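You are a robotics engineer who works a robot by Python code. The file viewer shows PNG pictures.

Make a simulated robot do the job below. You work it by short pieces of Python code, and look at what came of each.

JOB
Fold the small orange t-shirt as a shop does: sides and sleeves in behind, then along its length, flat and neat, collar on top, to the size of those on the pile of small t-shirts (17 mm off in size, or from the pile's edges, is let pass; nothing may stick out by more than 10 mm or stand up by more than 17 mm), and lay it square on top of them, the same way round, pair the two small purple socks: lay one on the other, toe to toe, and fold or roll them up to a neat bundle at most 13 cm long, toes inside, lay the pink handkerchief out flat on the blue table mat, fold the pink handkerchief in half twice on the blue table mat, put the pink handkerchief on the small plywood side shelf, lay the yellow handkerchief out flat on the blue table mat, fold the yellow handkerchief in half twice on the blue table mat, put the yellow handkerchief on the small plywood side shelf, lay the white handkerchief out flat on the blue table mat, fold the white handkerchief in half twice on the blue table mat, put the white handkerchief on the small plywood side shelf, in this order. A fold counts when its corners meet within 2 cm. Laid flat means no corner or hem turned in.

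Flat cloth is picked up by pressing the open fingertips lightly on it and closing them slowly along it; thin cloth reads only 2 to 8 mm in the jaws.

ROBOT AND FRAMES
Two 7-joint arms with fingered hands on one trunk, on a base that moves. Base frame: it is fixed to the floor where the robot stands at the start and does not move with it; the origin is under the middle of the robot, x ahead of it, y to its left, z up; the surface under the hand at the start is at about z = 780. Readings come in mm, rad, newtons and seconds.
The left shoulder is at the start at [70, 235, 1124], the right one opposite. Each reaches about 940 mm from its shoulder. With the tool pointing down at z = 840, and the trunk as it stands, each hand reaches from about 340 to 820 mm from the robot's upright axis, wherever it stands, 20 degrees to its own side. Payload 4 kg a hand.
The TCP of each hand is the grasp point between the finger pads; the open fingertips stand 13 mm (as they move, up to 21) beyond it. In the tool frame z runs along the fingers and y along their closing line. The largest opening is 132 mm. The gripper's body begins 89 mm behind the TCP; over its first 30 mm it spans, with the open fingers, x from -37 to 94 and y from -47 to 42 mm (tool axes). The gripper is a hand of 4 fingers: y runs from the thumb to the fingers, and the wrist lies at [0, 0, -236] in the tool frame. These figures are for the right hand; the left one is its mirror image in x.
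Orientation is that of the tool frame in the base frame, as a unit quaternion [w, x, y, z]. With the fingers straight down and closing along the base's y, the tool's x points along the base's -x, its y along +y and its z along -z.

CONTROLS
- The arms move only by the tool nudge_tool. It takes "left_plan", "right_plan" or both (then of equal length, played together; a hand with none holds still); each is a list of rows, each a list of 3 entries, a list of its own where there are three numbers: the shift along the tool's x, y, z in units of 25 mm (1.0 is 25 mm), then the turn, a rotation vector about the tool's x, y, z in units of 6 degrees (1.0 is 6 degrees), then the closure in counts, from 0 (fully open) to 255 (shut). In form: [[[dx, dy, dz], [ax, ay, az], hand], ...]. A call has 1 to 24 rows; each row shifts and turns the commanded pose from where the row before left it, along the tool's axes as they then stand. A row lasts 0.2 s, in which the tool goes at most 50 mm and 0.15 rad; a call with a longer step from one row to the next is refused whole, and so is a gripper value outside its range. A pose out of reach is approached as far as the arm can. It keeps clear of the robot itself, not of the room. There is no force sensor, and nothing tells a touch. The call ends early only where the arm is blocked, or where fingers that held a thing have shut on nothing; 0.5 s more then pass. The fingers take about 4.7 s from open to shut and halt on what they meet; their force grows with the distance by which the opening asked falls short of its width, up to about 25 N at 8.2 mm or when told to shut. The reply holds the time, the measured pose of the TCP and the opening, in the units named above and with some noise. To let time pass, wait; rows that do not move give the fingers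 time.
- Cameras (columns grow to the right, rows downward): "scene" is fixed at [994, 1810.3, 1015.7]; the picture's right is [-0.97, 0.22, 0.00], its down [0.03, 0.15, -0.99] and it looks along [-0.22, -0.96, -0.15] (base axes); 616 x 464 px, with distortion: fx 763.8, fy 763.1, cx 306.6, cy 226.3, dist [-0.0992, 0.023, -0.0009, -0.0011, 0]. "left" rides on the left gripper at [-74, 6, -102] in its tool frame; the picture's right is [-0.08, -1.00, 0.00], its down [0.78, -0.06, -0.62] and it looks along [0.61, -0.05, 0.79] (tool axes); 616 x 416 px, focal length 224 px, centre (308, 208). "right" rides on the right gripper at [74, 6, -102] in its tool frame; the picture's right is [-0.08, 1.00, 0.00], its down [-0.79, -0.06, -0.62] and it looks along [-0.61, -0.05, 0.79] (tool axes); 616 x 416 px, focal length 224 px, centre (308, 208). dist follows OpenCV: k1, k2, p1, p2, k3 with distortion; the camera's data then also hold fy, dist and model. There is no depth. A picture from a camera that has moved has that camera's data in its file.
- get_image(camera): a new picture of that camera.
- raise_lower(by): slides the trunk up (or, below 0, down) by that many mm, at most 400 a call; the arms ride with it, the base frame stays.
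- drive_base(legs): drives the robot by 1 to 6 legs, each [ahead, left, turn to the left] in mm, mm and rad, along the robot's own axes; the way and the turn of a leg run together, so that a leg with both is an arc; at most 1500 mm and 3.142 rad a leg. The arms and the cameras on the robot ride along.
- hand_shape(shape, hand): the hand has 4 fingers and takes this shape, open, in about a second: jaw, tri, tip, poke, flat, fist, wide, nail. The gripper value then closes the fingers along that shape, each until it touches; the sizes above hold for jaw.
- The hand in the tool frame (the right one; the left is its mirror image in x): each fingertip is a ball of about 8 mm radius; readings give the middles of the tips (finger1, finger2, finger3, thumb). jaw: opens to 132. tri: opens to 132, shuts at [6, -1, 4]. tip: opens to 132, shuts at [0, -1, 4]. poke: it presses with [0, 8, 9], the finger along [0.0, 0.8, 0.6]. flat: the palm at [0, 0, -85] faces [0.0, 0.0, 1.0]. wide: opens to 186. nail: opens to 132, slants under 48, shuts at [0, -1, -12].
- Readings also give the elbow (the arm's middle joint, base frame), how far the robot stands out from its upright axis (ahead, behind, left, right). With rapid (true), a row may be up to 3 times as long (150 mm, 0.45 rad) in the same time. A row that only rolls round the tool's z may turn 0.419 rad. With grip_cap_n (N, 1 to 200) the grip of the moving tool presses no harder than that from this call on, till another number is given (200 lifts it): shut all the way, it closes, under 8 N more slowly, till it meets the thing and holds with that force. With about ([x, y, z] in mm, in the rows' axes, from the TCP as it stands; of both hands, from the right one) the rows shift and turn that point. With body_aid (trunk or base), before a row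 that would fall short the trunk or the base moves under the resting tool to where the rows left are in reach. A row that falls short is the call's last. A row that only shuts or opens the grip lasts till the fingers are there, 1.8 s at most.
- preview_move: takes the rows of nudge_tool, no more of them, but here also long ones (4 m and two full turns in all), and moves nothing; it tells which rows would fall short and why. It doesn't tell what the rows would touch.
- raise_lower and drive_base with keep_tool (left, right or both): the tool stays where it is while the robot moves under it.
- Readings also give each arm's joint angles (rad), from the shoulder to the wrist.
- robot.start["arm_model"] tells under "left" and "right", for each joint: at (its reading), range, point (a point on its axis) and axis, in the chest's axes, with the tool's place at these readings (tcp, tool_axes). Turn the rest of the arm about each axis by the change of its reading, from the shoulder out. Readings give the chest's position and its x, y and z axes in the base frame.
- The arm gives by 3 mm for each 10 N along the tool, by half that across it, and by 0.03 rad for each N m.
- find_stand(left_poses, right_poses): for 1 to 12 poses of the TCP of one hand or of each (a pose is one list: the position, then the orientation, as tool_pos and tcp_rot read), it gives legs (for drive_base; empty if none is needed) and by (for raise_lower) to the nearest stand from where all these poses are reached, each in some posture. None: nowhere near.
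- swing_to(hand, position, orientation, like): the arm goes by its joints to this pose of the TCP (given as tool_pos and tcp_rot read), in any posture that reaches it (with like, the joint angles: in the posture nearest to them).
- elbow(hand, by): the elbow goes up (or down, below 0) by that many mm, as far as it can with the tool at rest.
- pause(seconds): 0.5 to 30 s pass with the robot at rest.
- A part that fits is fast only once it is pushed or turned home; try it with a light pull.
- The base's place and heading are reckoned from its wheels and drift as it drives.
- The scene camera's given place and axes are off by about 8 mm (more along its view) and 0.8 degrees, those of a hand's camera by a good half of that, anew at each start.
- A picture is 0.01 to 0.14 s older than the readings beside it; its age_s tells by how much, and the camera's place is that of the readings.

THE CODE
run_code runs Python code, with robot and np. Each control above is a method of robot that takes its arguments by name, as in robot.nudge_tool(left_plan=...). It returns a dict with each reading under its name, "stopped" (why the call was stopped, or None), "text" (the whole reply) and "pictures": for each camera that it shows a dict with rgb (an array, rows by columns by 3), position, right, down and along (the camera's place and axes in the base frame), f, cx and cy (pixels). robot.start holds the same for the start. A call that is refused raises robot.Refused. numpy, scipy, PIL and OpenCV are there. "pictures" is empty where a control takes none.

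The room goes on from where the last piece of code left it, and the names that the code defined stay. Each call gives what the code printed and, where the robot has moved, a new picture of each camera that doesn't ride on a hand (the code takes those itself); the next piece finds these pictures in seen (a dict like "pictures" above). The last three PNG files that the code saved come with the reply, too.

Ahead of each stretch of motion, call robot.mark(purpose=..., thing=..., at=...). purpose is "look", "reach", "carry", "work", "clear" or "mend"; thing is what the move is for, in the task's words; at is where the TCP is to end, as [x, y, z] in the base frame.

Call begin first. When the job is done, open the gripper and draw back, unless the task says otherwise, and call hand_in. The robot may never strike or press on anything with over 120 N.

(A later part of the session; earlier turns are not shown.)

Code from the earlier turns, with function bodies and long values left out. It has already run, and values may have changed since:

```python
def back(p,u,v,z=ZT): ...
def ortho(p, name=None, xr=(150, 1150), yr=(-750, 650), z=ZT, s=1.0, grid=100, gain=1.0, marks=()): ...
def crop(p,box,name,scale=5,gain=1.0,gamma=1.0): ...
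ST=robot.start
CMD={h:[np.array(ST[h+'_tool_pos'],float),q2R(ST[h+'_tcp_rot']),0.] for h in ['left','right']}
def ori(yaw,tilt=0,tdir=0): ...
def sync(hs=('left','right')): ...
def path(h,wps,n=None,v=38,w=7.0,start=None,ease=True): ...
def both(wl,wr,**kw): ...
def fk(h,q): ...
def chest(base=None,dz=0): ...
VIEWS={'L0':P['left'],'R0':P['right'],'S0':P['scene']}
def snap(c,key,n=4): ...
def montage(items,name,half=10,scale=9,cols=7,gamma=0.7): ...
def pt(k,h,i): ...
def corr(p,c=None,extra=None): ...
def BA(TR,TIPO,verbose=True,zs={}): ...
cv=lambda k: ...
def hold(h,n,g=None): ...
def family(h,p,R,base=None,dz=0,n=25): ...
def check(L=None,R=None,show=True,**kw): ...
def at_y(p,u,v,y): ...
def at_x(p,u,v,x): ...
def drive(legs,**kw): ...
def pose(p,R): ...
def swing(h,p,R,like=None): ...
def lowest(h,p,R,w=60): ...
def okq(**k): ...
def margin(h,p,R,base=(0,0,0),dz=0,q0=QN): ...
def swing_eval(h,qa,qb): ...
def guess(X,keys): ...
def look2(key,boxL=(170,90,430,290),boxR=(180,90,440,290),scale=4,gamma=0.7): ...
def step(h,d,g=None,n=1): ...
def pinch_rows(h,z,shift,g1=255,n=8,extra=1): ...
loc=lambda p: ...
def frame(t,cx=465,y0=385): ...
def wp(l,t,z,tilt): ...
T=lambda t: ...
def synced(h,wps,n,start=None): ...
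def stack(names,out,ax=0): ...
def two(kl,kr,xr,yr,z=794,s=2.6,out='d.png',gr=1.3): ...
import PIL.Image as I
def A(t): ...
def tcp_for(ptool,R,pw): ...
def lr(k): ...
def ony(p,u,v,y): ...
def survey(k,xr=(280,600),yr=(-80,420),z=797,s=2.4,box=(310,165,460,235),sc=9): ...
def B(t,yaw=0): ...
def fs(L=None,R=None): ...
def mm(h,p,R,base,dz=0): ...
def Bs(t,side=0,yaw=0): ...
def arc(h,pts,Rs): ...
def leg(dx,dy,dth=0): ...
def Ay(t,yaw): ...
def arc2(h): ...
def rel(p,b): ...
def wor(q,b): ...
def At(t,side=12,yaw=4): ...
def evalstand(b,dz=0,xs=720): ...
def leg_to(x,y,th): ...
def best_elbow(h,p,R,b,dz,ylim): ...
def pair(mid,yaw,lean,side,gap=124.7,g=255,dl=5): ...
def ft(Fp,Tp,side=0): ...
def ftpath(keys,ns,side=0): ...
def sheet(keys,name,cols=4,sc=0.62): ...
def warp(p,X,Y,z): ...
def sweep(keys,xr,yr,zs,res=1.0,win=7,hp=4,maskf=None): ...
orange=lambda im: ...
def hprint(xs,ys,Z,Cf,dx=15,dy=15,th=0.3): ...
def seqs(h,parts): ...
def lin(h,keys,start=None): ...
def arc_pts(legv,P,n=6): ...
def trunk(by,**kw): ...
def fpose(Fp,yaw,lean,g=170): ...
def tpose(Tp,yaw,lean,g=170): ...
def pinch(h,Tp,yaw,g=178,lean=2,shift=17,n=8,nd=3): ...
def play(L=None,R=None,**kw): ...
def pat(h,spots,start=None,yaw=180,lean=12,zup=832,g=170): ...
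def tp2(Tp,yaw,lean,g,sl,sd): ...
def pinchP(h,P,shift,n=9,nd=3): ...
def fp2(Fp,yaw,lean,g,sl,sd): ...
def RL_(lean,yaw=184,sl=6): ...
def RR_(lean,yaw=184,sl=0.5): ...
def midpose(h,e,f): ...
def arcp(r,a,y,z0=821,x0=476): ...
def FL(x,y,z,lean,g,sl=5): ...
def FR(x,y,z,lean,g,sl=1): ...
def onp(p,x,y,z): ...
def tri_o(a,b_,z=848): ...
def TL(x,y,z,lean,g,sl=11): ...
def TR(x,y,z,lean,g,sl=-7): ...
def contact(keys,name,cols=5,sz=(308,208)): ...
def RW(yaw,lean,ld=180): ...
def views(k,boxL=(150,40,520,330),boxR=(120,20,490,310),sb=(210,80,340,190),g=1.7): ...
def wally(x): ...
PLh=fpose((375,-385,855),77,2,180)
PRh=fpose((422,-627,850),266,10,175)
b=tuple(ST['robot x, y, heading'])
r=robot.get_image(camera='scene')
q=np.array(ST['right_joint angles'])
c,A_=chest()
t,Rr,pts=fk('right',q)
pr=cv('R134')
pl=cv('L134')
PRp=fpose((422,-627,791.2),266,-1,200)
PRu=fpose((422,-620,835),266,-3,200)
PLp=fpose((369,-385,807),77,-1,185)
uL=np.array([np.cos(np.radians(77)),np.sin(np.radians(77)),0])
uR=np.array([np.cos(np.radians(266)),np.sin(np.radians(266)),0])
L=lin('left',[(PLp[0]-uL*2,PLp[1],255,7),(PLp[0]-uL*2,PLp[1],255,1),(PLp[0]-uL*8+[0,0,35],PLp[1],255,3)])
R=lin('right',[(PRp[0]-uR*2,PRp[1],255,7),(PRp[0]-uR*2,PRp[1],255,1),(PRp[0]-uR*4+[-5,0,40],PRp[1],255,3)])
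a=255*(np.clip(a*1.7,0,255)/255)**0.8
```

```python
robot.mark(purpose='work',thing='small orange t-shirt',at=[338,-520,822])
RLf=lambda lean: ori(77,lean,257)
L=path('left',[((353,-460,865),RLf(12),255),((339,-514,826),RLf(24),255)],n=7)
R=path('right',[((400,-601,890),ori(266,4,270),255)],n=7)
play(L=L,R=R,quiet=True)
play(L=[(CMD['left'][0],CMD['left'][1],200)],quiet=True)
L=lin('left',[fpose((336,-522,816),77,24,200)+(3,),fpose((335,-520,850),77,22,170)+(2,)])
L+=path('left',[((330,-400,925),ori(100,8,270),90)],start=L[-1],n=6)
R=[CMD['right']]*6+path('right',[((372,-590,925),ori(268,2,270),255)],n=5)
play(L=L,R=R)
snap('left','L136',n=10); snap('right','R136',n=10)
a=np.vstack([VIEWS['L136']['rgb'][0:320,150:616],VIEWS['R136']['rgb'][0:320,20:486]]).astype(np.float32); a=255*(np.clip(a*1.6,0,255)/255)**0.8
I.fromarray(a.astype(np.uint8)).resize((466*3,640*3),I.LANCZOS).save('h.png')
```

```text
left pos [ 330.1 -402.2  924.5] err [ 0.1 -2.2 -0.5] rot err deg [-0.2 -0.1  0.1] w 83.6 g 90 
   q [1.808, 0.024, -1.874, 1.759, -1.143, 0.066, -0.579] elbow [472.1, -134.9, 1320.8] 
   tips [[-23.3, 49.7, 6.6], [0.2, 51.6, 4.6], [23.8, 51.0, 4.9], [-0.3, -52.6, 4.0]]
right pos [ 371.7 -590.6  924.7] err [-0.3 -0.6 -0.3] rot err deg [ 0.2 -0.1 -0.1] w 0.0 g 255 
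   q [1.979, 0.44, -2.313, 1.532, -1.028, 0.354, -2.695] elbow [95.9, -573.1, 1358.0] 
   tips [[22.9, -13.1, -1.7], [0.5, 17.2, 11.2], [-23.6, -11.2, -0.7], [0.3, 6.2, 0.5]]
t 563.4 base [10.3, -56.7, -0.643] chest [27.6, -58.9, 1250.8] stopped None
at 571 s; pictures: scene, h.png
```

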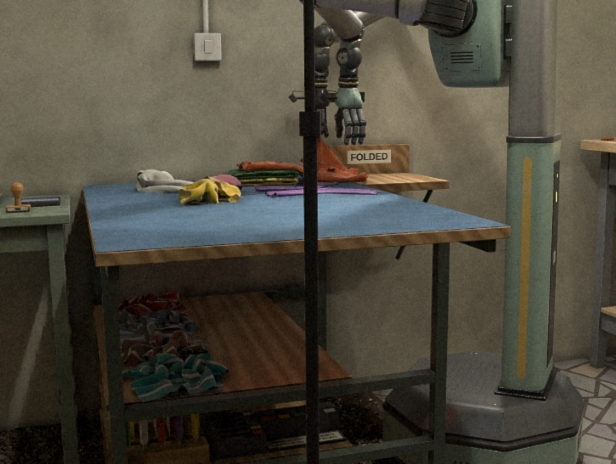

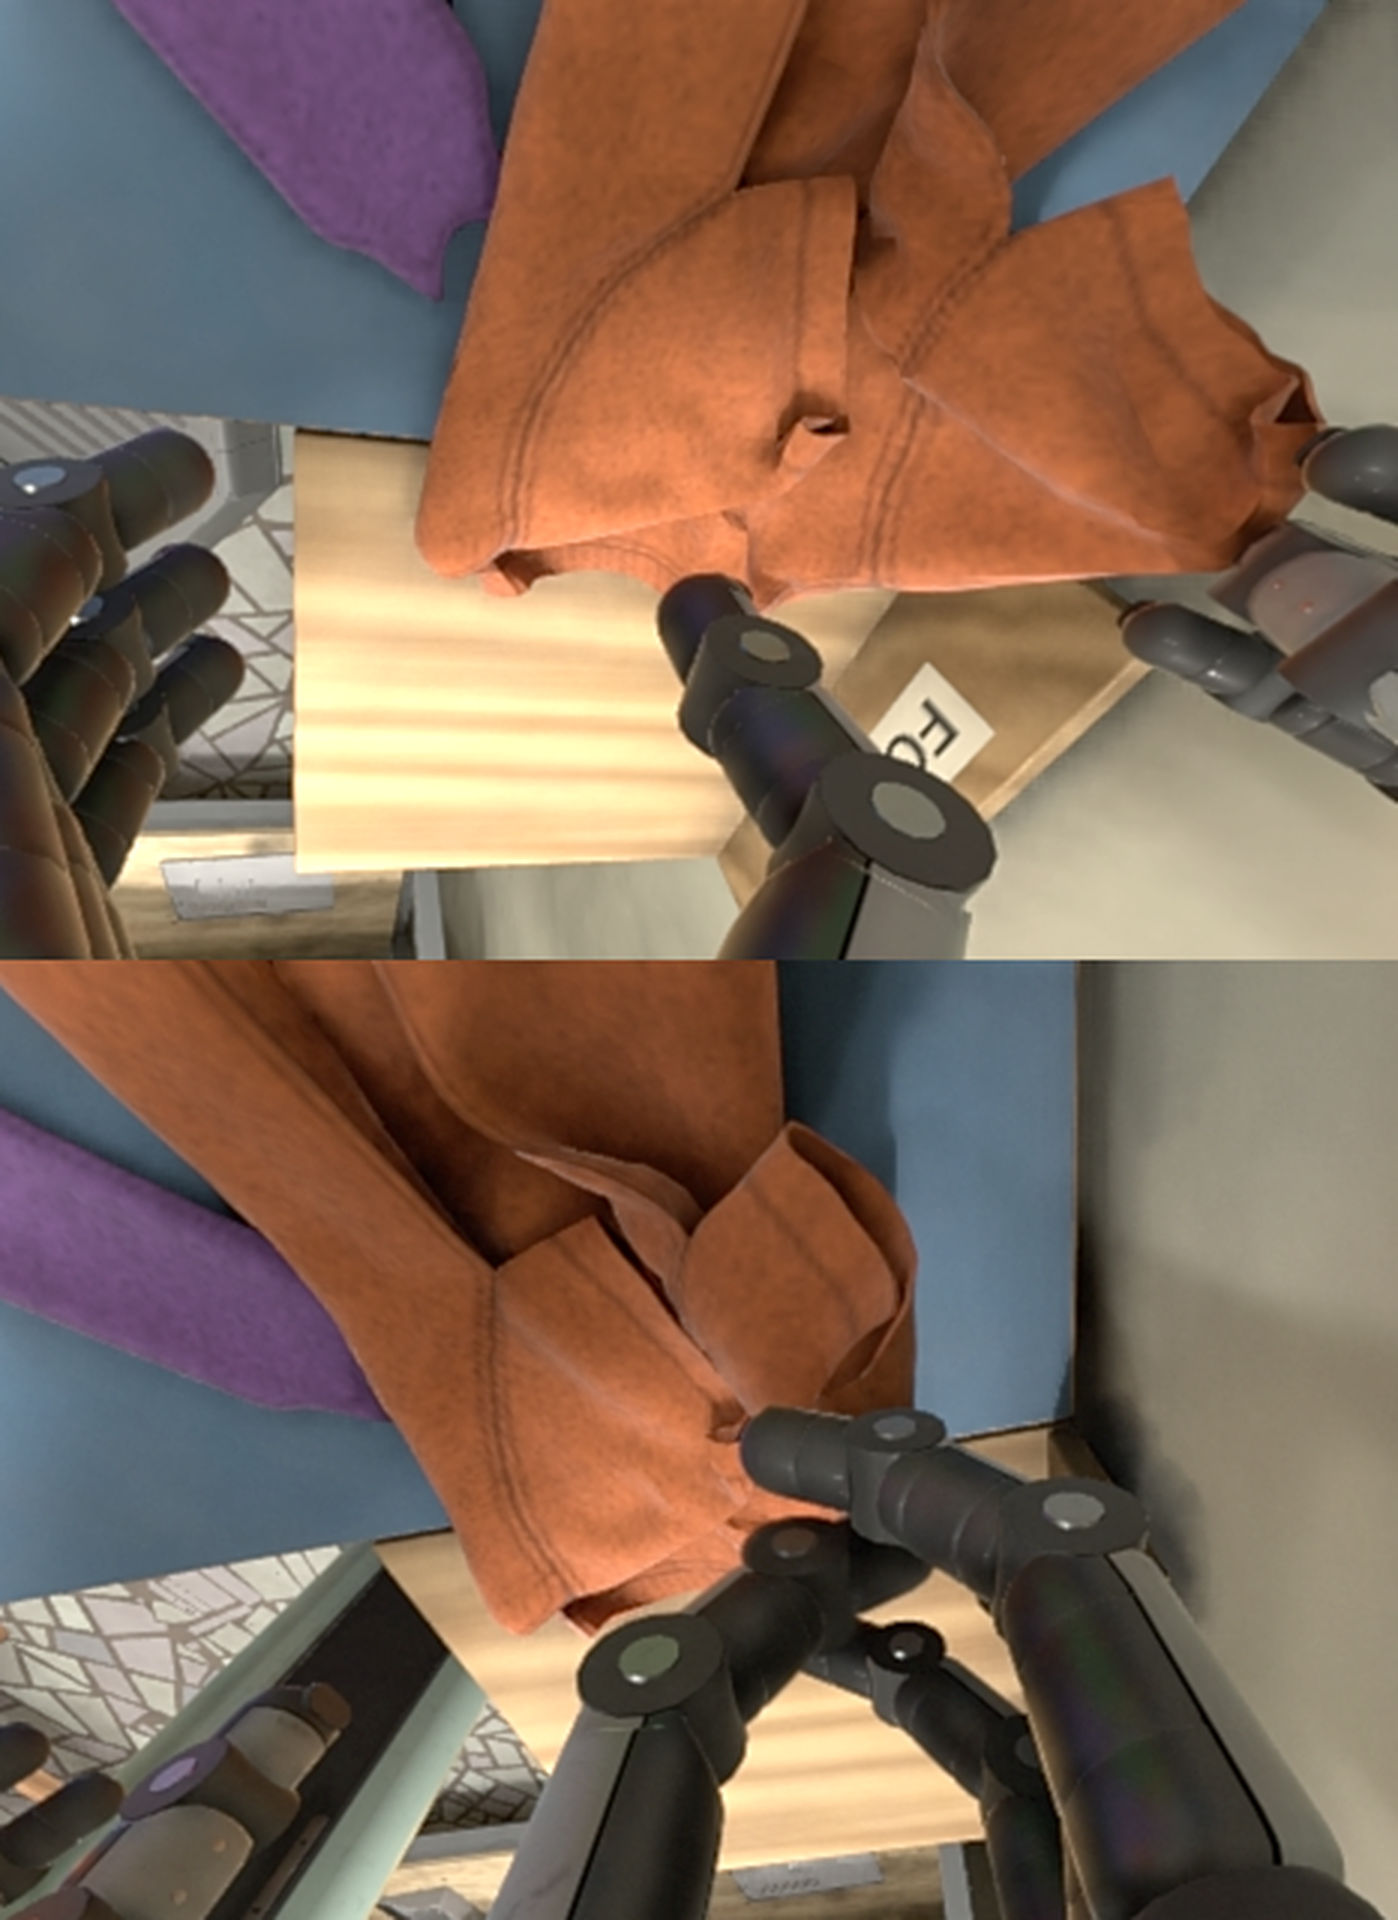

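```python
snap('left','L137',n=6); snap('right','R137',n=6); snap('scene','S137',n=10)
a=np.vstack([VIEWS['L137']['rgb'][0:320,150:616],VIEWS['R137']['rgb'][0:320,20:486]]).astype(np.float32); a=255*(np.clip(a*1.6,0,255)/255)**0.8
I.fromarray(a.astype(np.uint8)).resize((466*3,640*3),I.LANCZOS).save('h.png')
crop(VIEWS['S137'],(280,120,390,195),'s.png',scale=10,gamma=0.6)
```

```text
at 571 s; pictures: h.png, s.png
```

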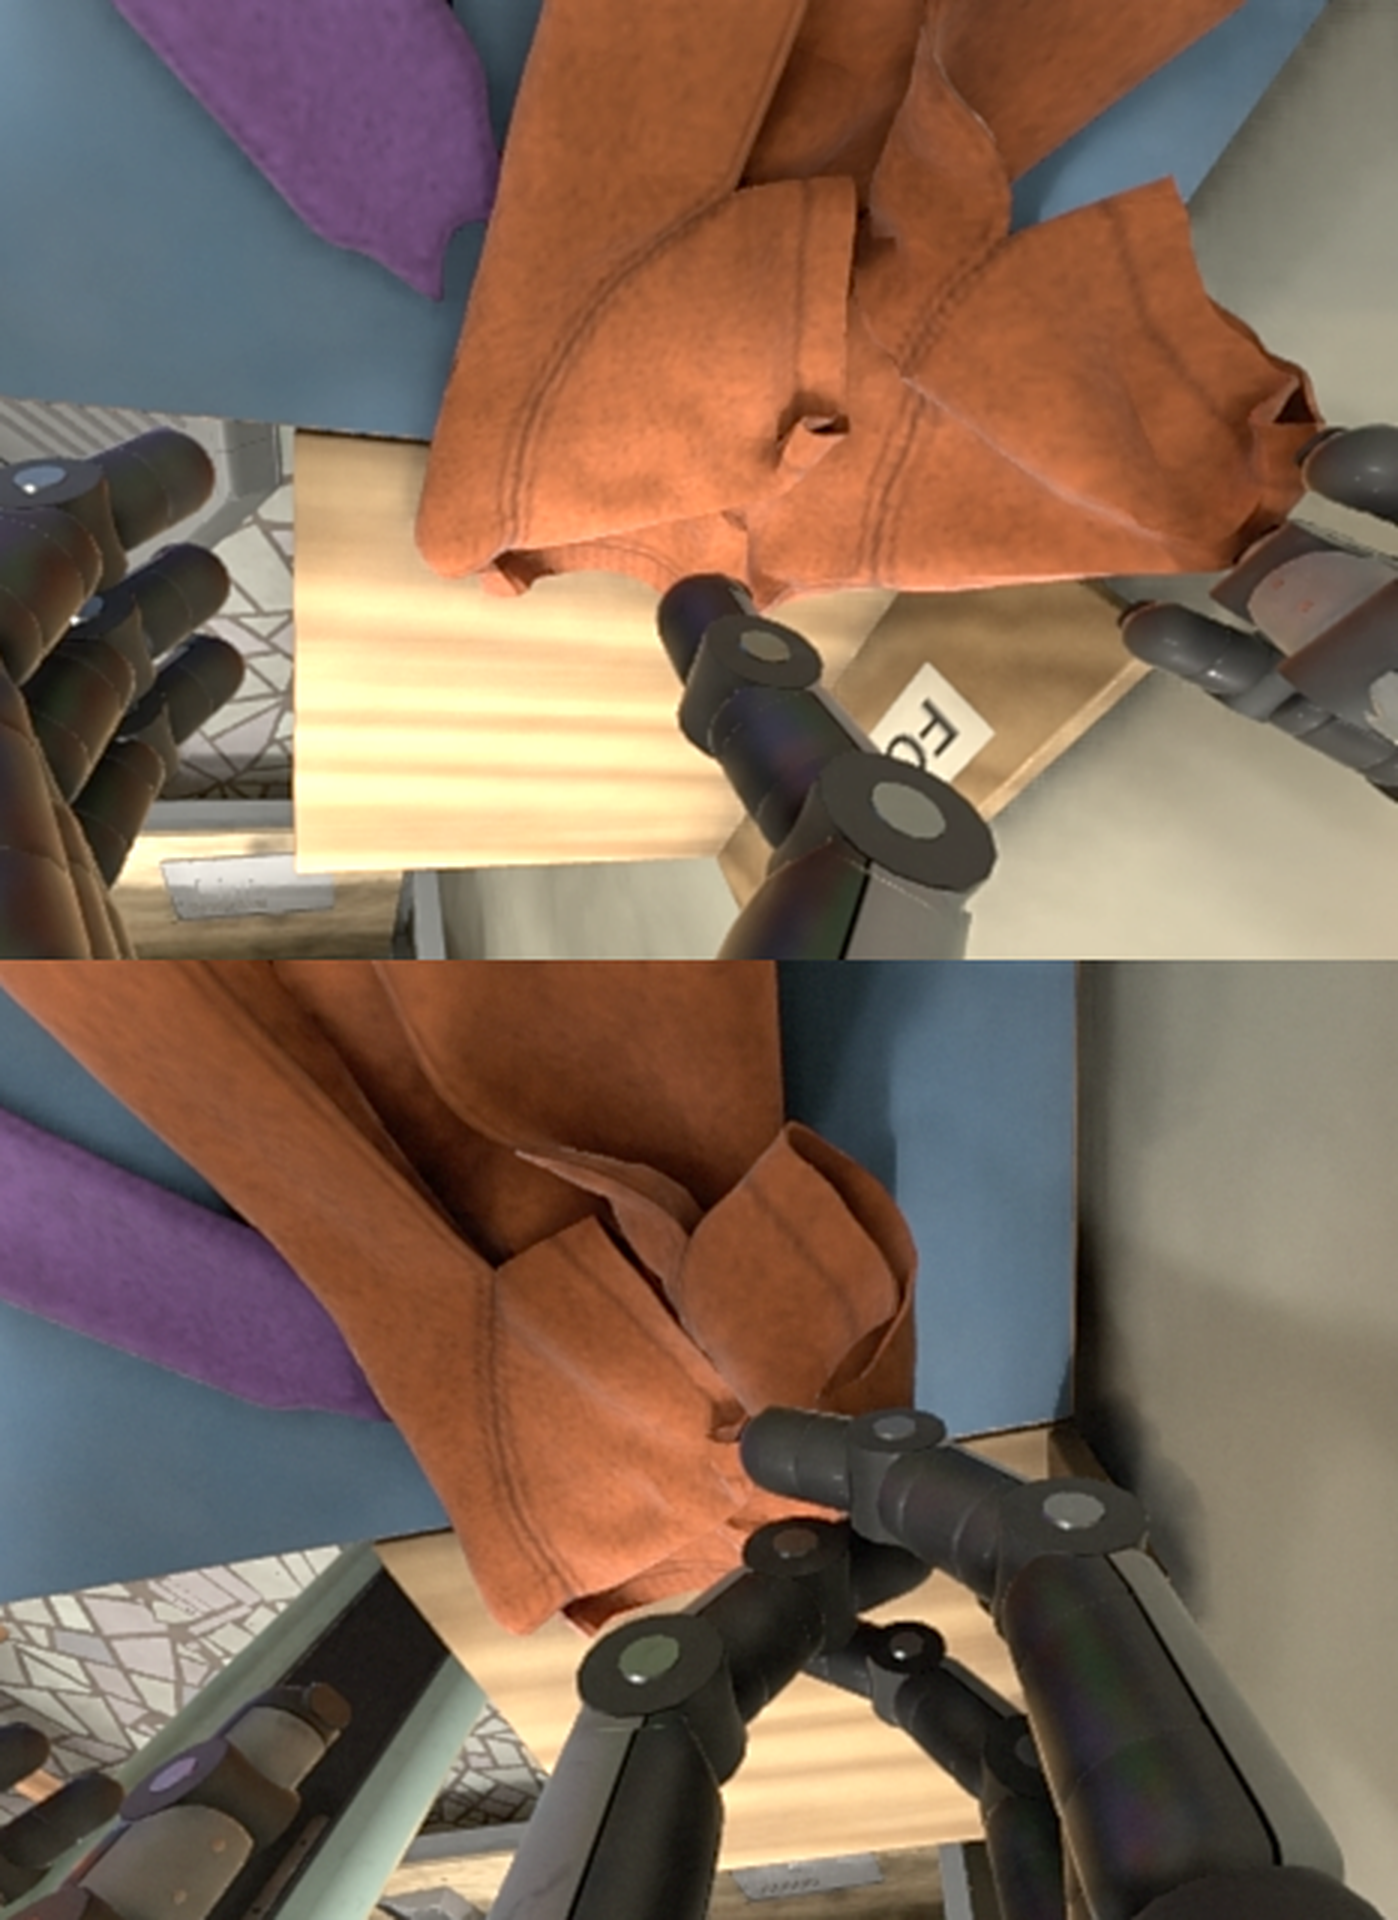

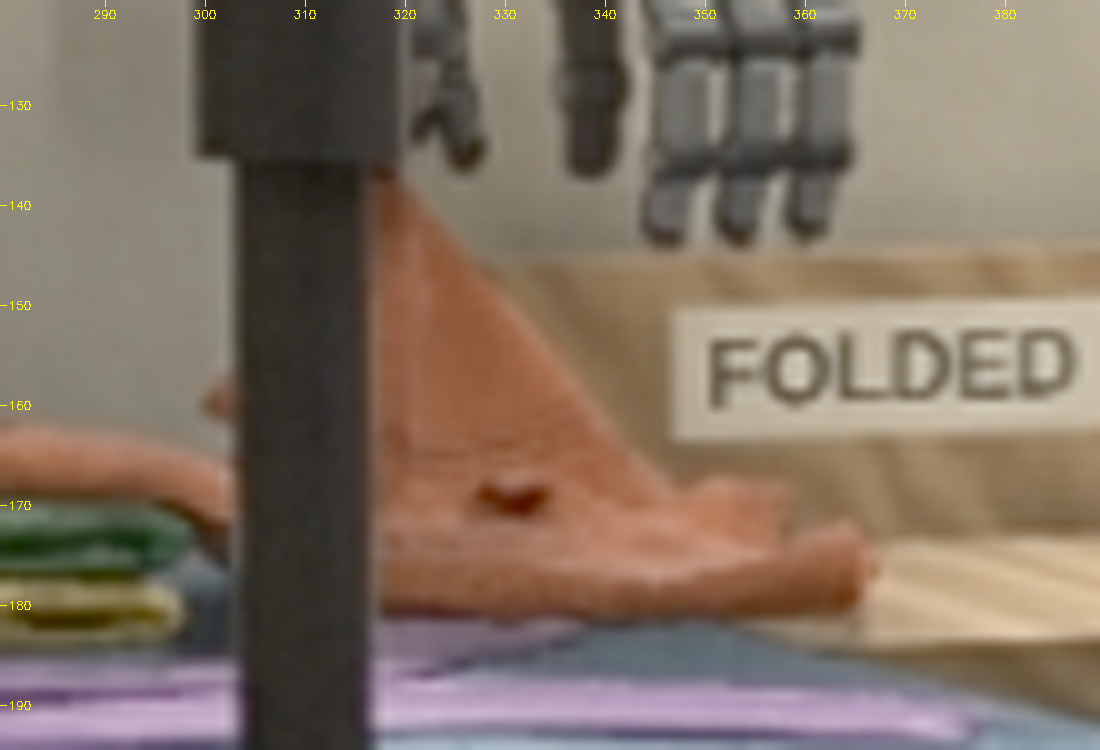

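```python
sync()
robot.mark(purpose='work',thing='small orange t-shirt',at=[362,-455,828])
L=path('left',[((320,-300,940),ori(150,6,270),90)],n=7)
R=path('right',[((368,-545,918),ori(270,0,90),255),((364,-495,885),ori(272,5,90),255),((361,-457,830),ori(274,10,90),255)],n=9)
play(L=L,R=R)
snap('left','L138',n=4); snap('right','R138',n=4)
ortho(cv('L138'),'_a.png',xr=(230,500),yr=(-660,-350),z=805,s=3.2,grid=50,gain=1.4)
ortho(cv('R138'),'_b.png',xr=(230,500),yr=(-660,-350),z=805,s=3.2,grid=50,gain=1.8)
```

```text
left pos [ 319.8 -299.9  940.3] err [-0.2  0.1  0.3] rot err deg [0.1 0.2 0.1] w 83.6 g 90 
   q [1.822, 0.209, -1.806, 2.124, -1.237, 0.024, 0.459] elbow [508.1, -82.0, 1327.9] 
   tips [[-23.3, 49.7, 6.6], [0.2, 51.6, 4.6], [23.8, 51.0, 4.9], [-0.3, -52.6, 4.0]]
right pos [ 361.2 -456.5  829.4] err [ 0.2  0.5 -0.6] rot err deg [-0.  -0.1  0.2] w 0.0 g 255 
   q [1.765, 0.417, -2.234, 1.667, -0.869, 0.262, -2.618] elbow [117.0, -578.0, 1293.0] 
   tips [[22.9, -13.1, -1.7], [0.3, 16.2, 10.7], [-23.6, -11.2, -0.7], [-0.7, 5.5, 0.1]]
t 574.1 base [10.3, -56.7, -0.643] chest [27.7, -58.2, 1251.3] stopped None
at 574 s; pictures: scene, _a.png, _b.png
```

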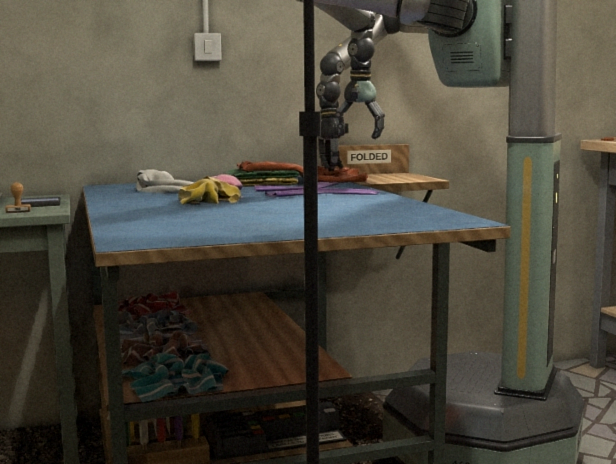

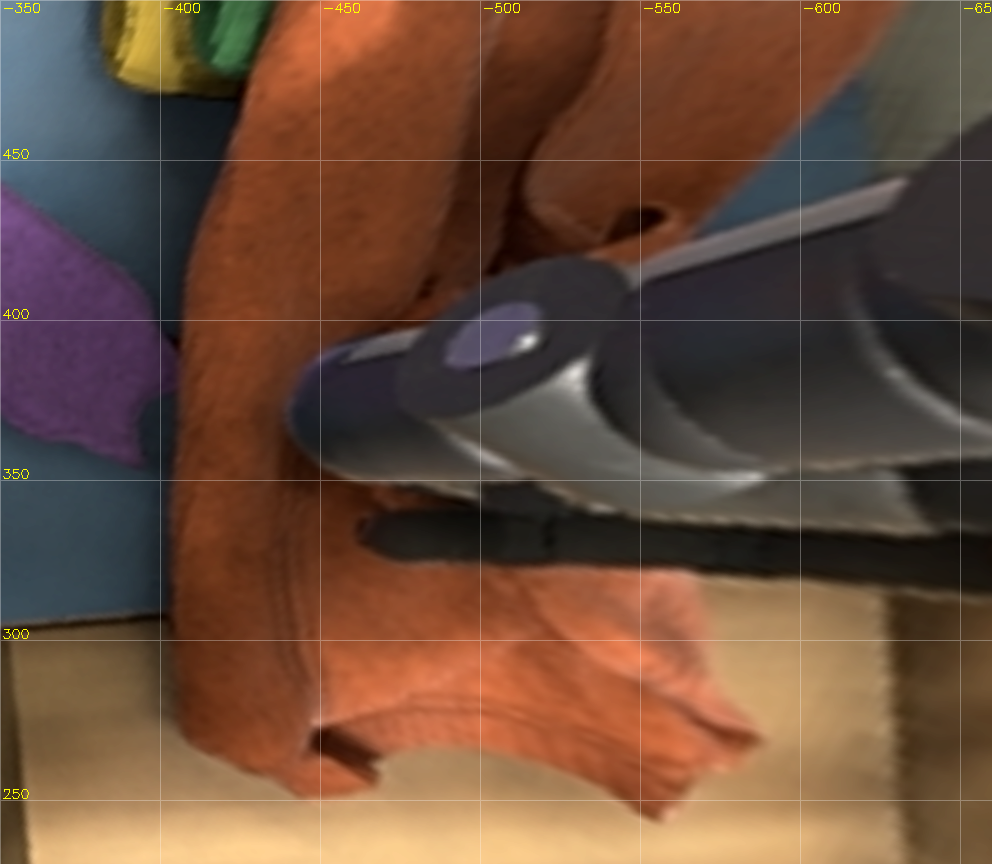

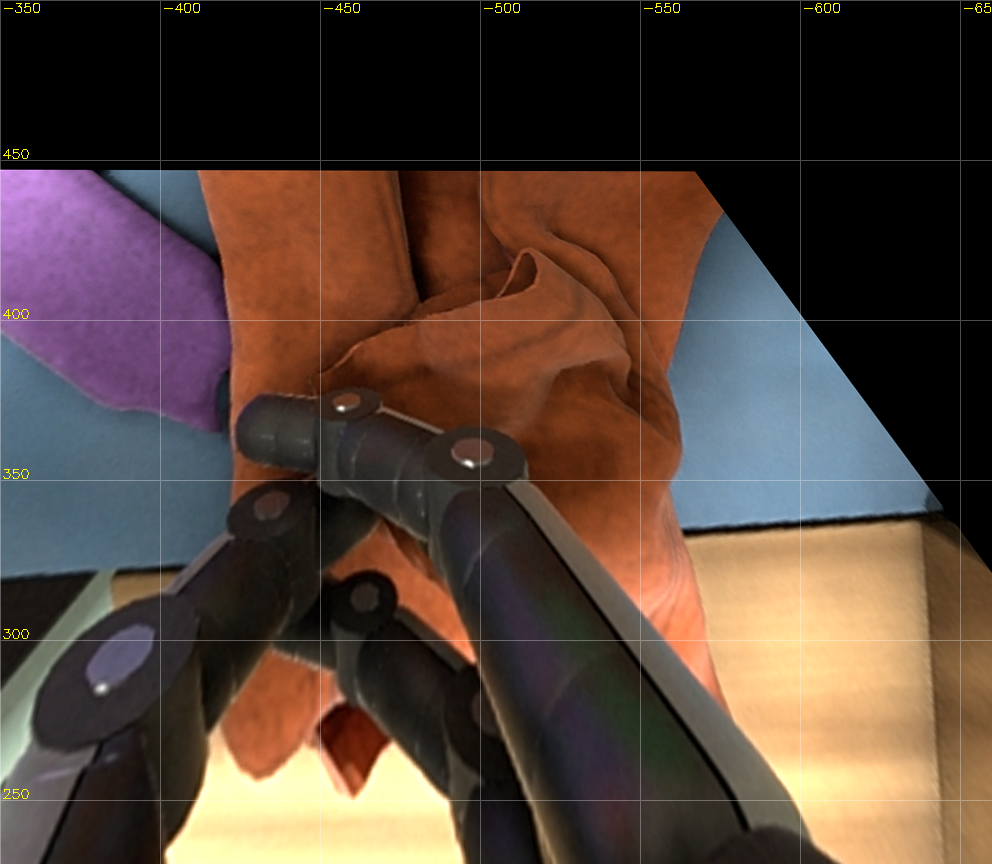

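```python
robot.mark(purpose='mend',thing='small orange t-shirt',at=[372,-640,865])
R=path('right',[((364,-510,890),ori(272,0,270),255),((368,-580,912),ori(270,18,270),255),((372,-640,862),ori(268,35,270),255)],n=11)
L=path('left',[((345,-370,950),ori(120,6,270),40)],n=11)
play(L=L,R=R)
snap('left','L139',n=4); snap('right','R139',n=4)
ortho(cv('L139'),'_a.png',xr=(230,500),yr=(-700,-350),z=800,s=3.2,grid=50,gain=1.4)
ortho(cv('R139'),'_b.png',xr=(230,500),yr=(-700,-350),z=800,s=3.2,grid=50,gain=1.8)
```

```text
left pos [ 344.5 -369.6  950. ] err [-0.5  0.4  0. ] rot err deg [ 0.2  0.1 -0.3] w 112.3 g 40 
   q [1.864, 0.105, -1.852, 1.847, -1.187, 0.134, -0.227] elbow [485.0, -109.9, 1341.9] 
   tips [[-23.4, 62.7, 5.7], [-0.1, 64.1, 5.5], [23.0, 63.4, 5.7], [-0.5, -65.1, 3.4]]
right pos [ 372.2 -639.9  861.8] err [ 0.2  0.1 -0.2] rot err deg [-0.  -0.2  0.3] w 0.0 g 255 
   q [1.792, 0.243, -2.358, 1.545, -1.201, -0.267, -2.447] elbow [162.0, -542.1, 1303.1] 
   tips [[23.3, 3.1, 4.3], [0.0, 7.6, 7.3], [-22.6, 2.8, 4.9], [0.6, -7.0, 3.8]]
t 577.1 base [10.3, -56.7, -0.643] chest [27.8, -58.5, 1251.5] stopped None
at 581 s; pictures: scene, _a.png, _b.png
```

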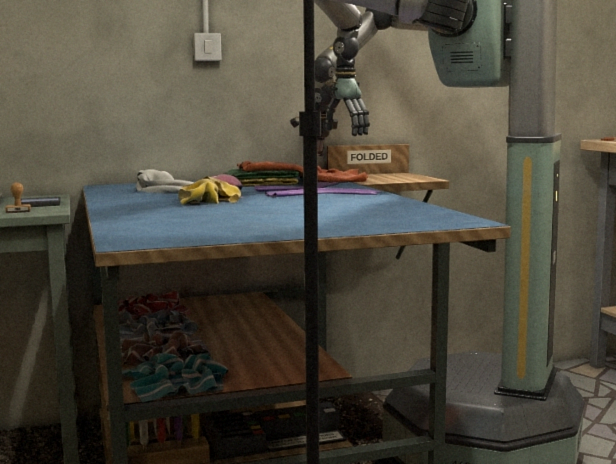

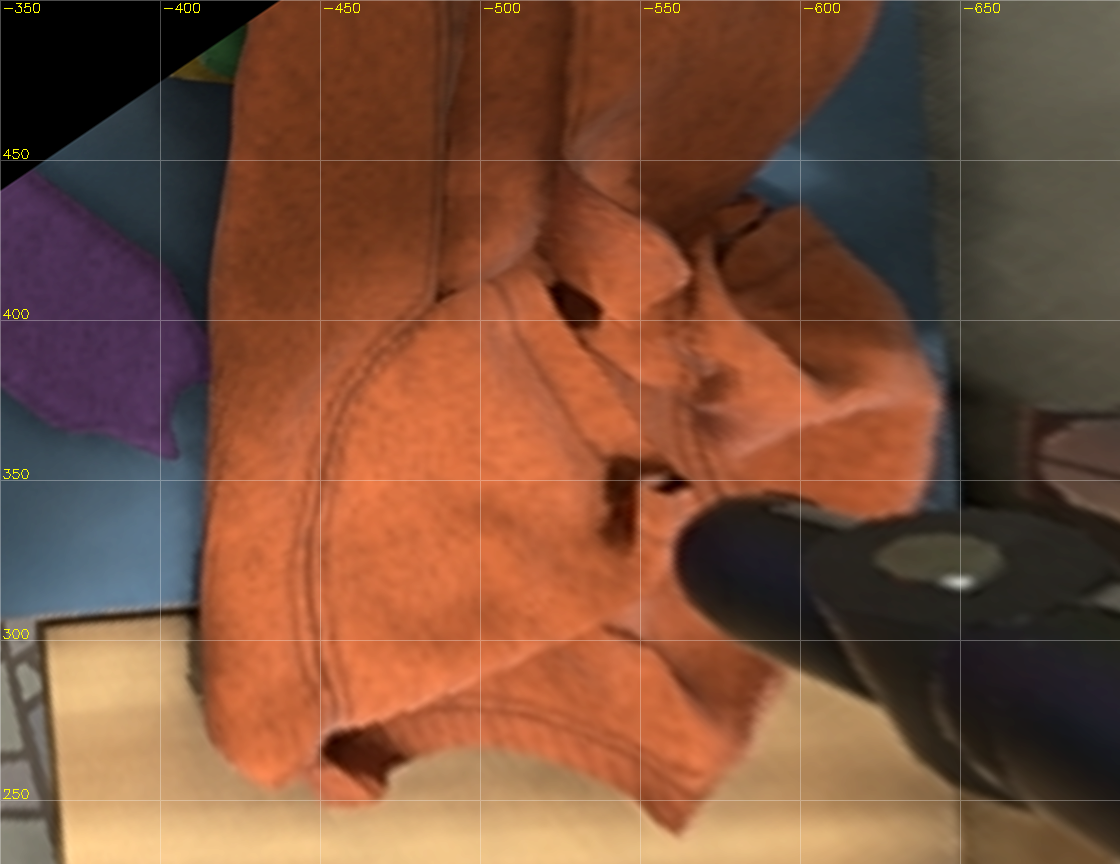

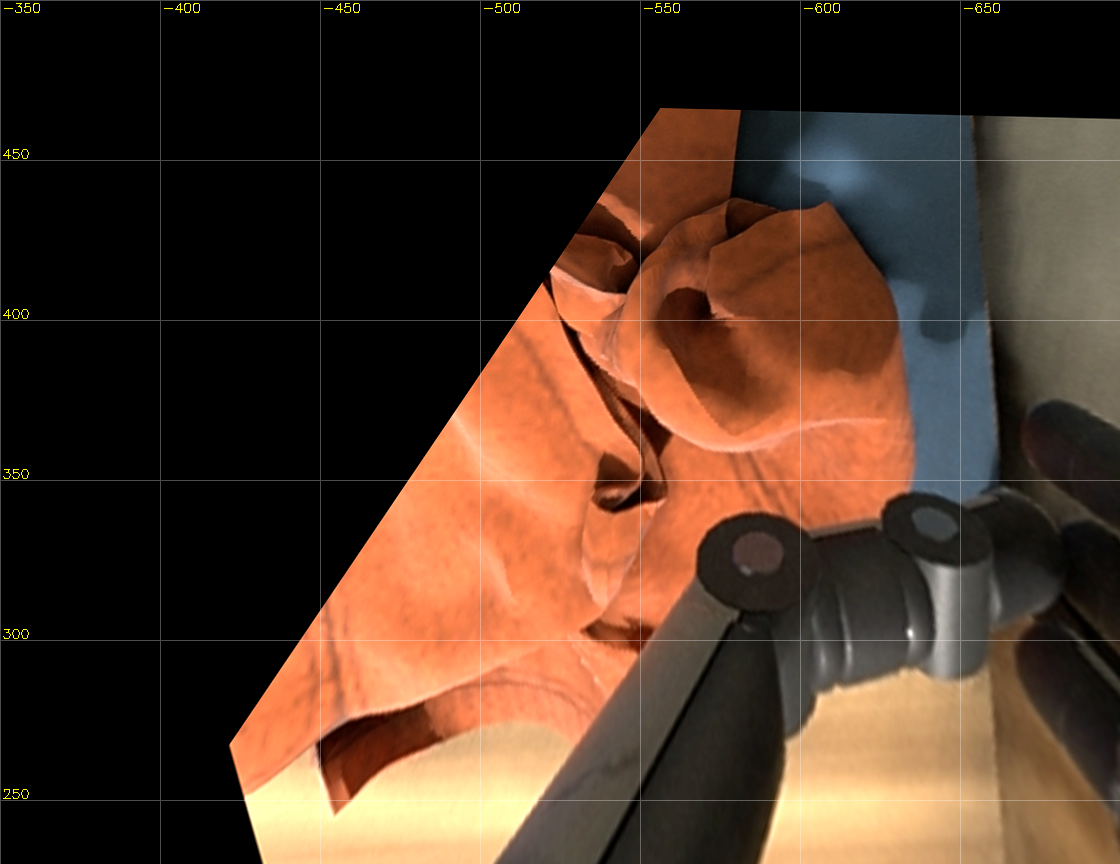

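```python
snap('left','L139',n=16); snap('right','R139',n=16); snap('scene','S139',n=16)
crop(VIEWS['L139'],(250,0,520,220),'l.png',scale=5.5,gain=1.7,gamma=0.85)
crop(VIEWS['R139'],(0,0,330,260),'r.png',scale=4.5,gain=1.6,gamma=0.85)
crop(VIEWS['S139'],(220,150,380,195),'s.png',scale=10,gamma=0.6)
print(cv('L139')['position'],cv('R139')['position'])
```

```text
[ 412.6 -321.1 1048.5] [ 445.6 -582.8  954.6]
at 583 s; pictures: l.png, r.png, s.png
```

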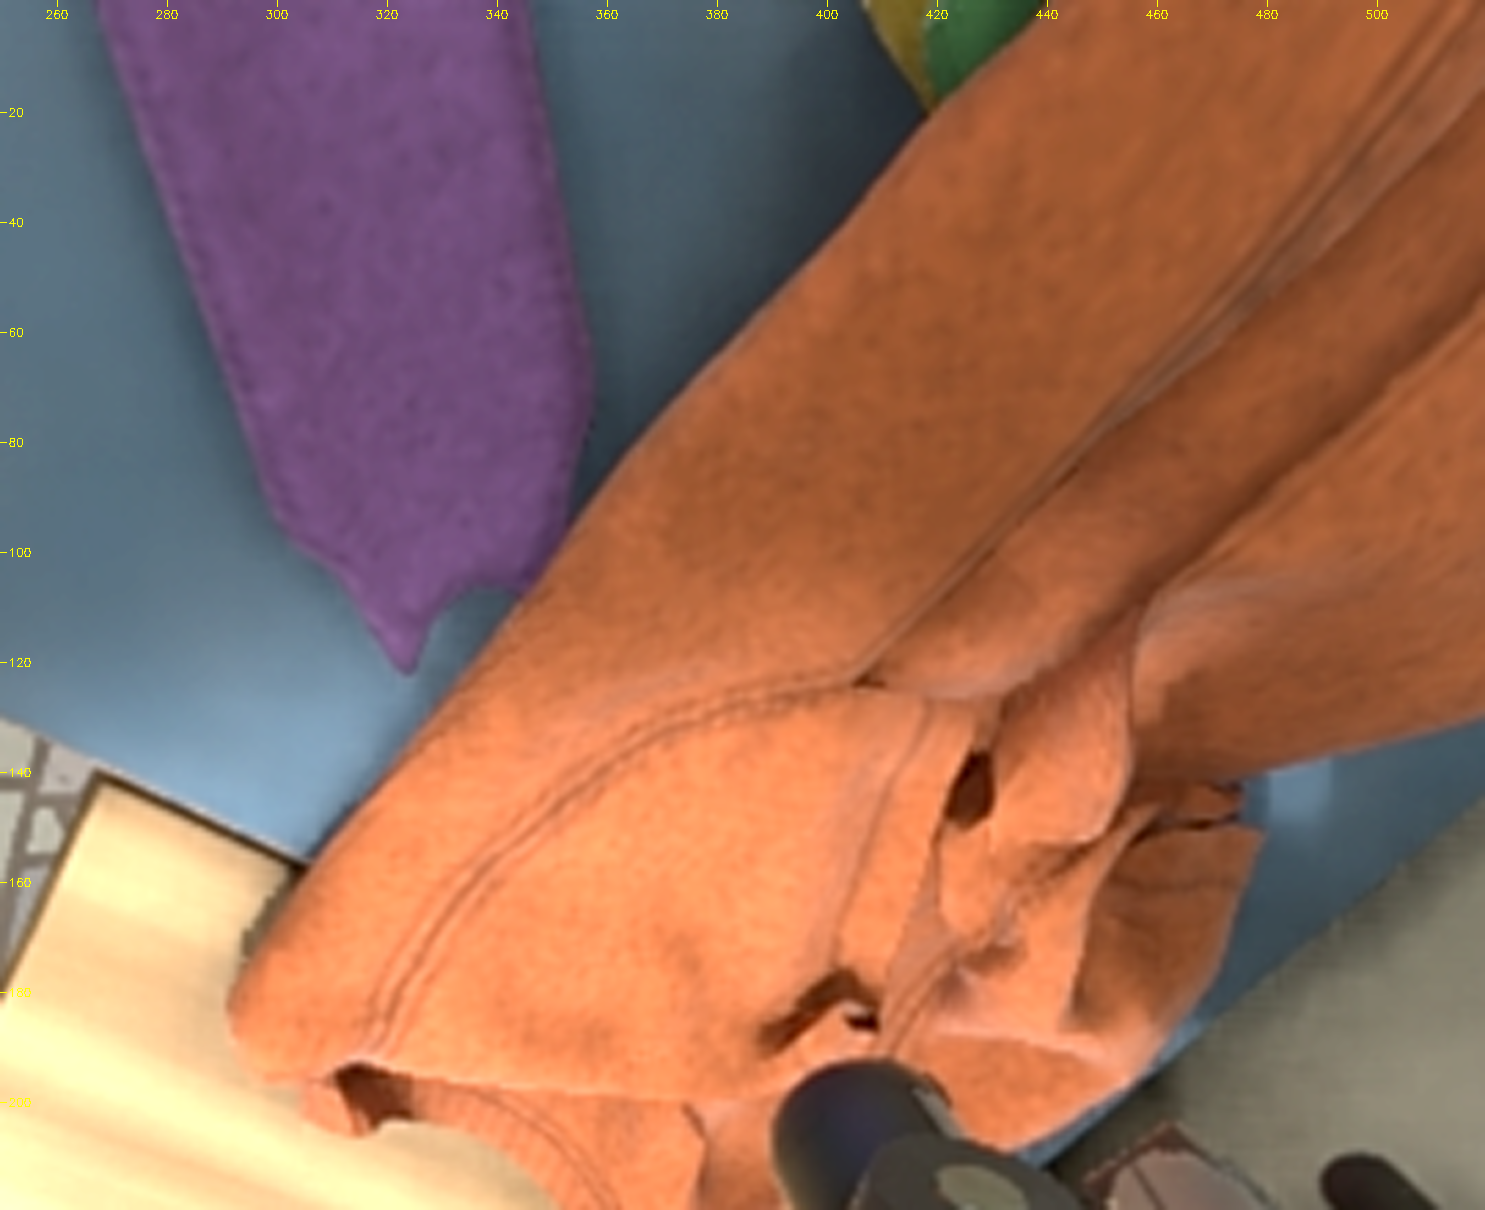

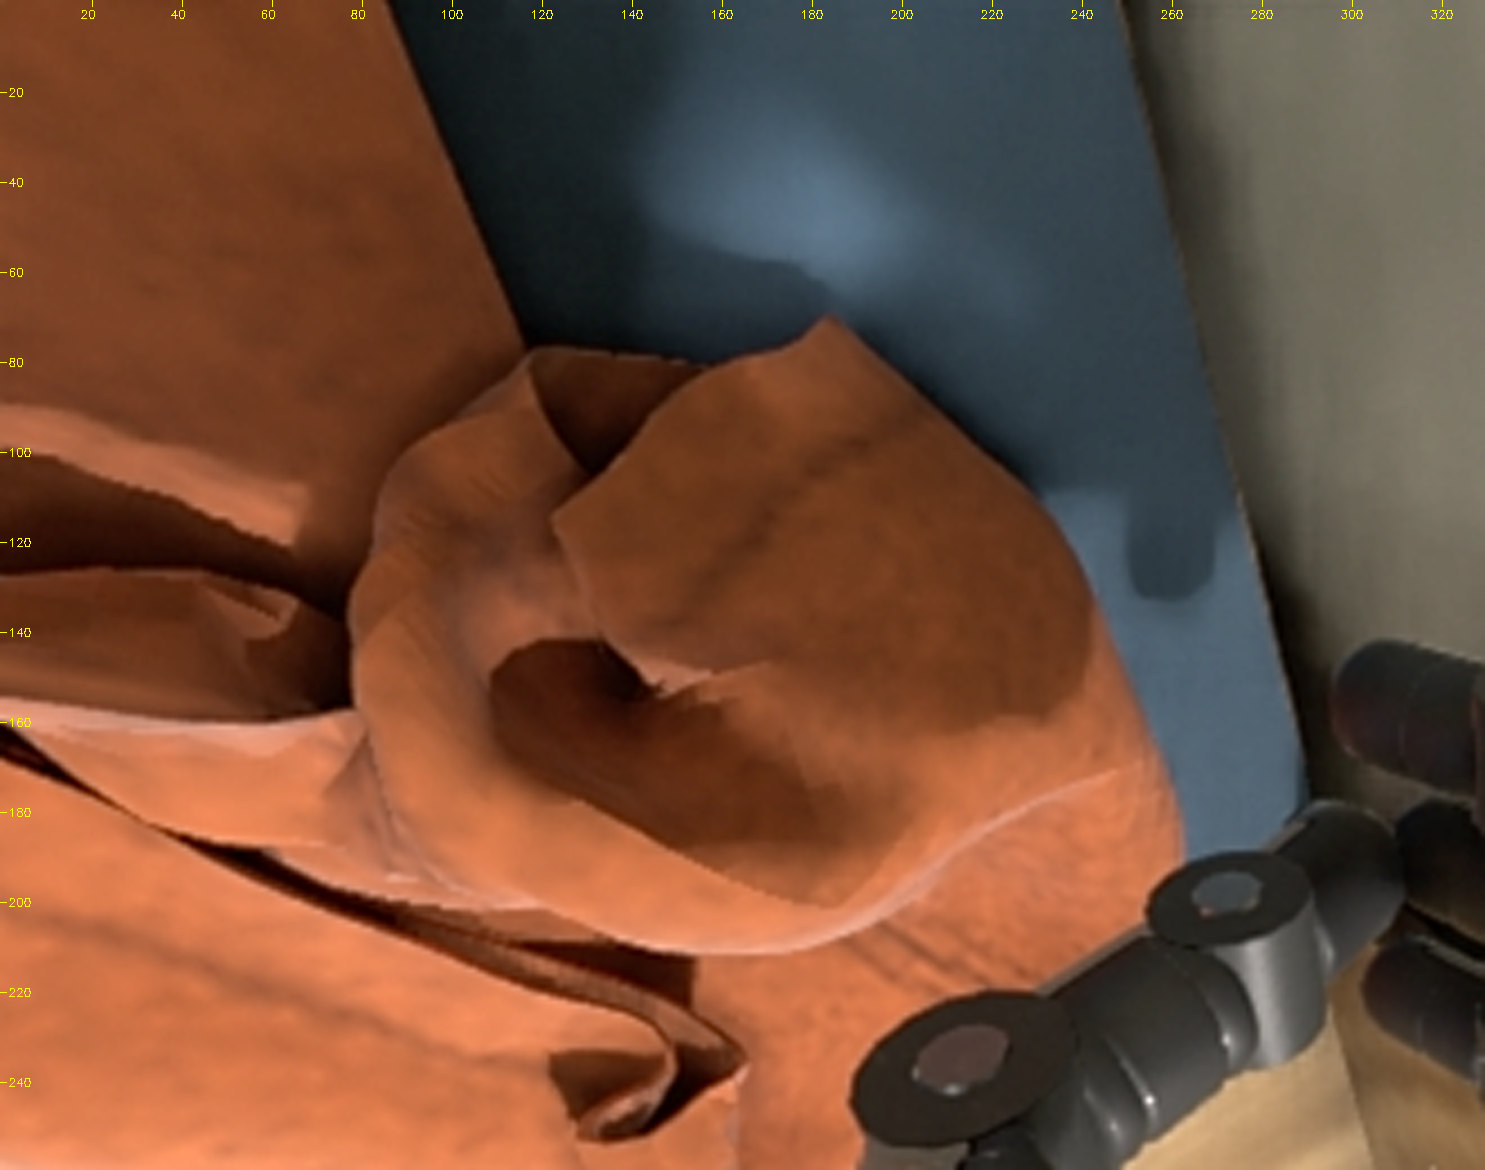

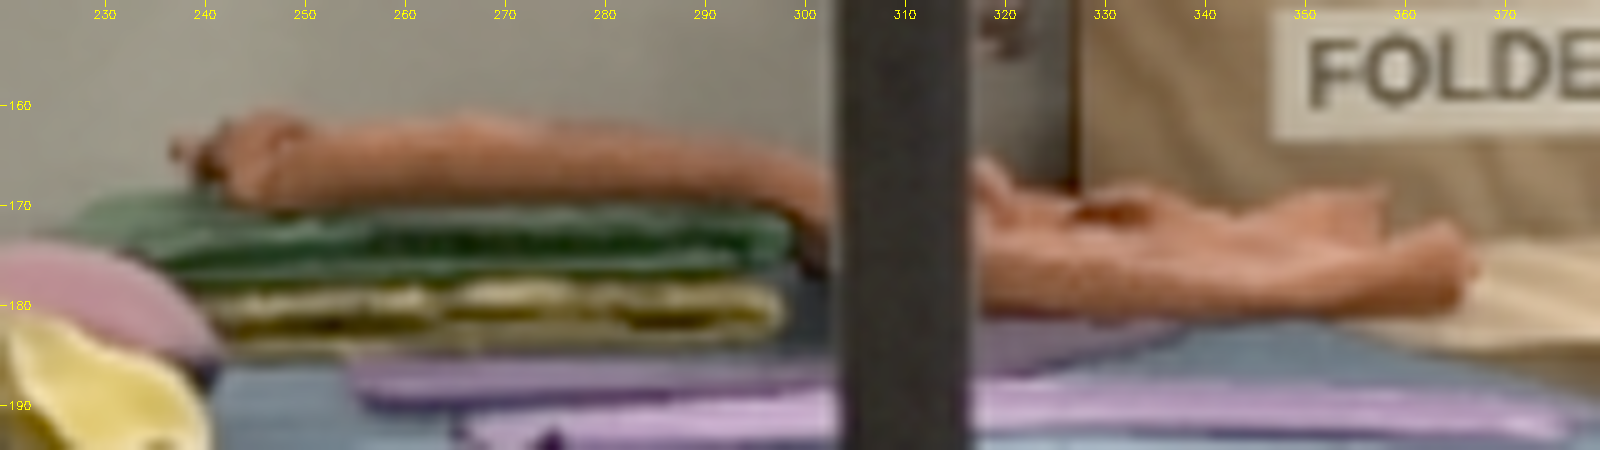

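```python
robot.mark(purpose='mend',thing='small orange t-shirt',at=[408,-600,925])
PRp=fpose((417,-636,791),272,-2,185)
R=path('right',[fpose((405,-632,850),272,-12,185),PRp],n=8)
play(R=R)
uR=np.array([np.cos(np.radians(272)),np.sin(np.radians(272)),0])
R=lin('right',[(PRp[0]-uR*3,PRp[1],255,8),(PRp[0]-uR*3,PRp[1],255,1)])
play(R=R)
R=path('right',[((412,-606,860),ori(272,4,270),255),((406,-604,915),ori(272,8,270),255)],n=6)
play(R=R)
snap('left','L140',n=4); snap('scene','S140',n=4)
crop(VIEWS['L140'],(250,0,600,260),'l.png',scale=4.2,gain=1.7,gamma=0.85)
snap('right','R140',n=3); crop(VIEWS['R140'],(60,0,420,260),'r.png',scale=4,gain=1.7,gamma=0.85)
```

```text
right pos [ 417.5 -608.7  799.8] err [1.4 0.7 4.7] rot err deg [ 0.4 -0.2  0.2] w 37.1 g 185 
   q [1.602, 0.298, -2.203, 1.075, -1.014, 0.278, -2.972] elbow [153.0, -555.2, 1242.0] 
   tips [[22.6, 25.6, 4.7], [0.5, 25.7, 5.2], [-23.3, 26.9, 5.1], [0.0, -26.8, 3.0]]
t 584.8 base [10.2, -56.7, -0.643] chest [26.1, -57.6, 1252.2] stopped None
right pos [ 417.4 -606.7  796.2] err [ 1.4 -0.3  1.1] rot err deg [-0.1 -0.1  0.1] w 6.6 g 255.0 
   q [1.599, 0.298, -2.201, 1.089, -1.011, 0.258, -2.958] elbow [152.9, -555.0, 1241.0] 
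   tips [[23.3, -0.3, 0.6], [0.0, 13.5, 5.1], [-22.5, 1.2, 1.3], [-0.2, -4.4, -1.2]]
t 588.6 base [10.3, -56.7, -0.643] chest [27.4, -58.0, 1252.2] stopped None
right pos [ 407.4 -603.8  915.4] err [1.4 0.2 0.4] rot err deg [-0.3 -0.   0.2] w 0.0 g 255 
   q [1.861, 0.367, -2.18, 1.375, -1.166, 0.222, -2.833] elbow [127.0, -564.4, 1326.9] 
   tips [[23.4, -2.9, 0.2], [0.0, 17.1, 7.3], [-23.0, -2.3, 0.8], [-0.6, 0.7, -1.3]]
t 590.3 base [10.3, -56.7, -0.643] chest [27.9, -58.6, 1250.9] stopped None
at 591 s; pictures: scene, l.png, r.png
```

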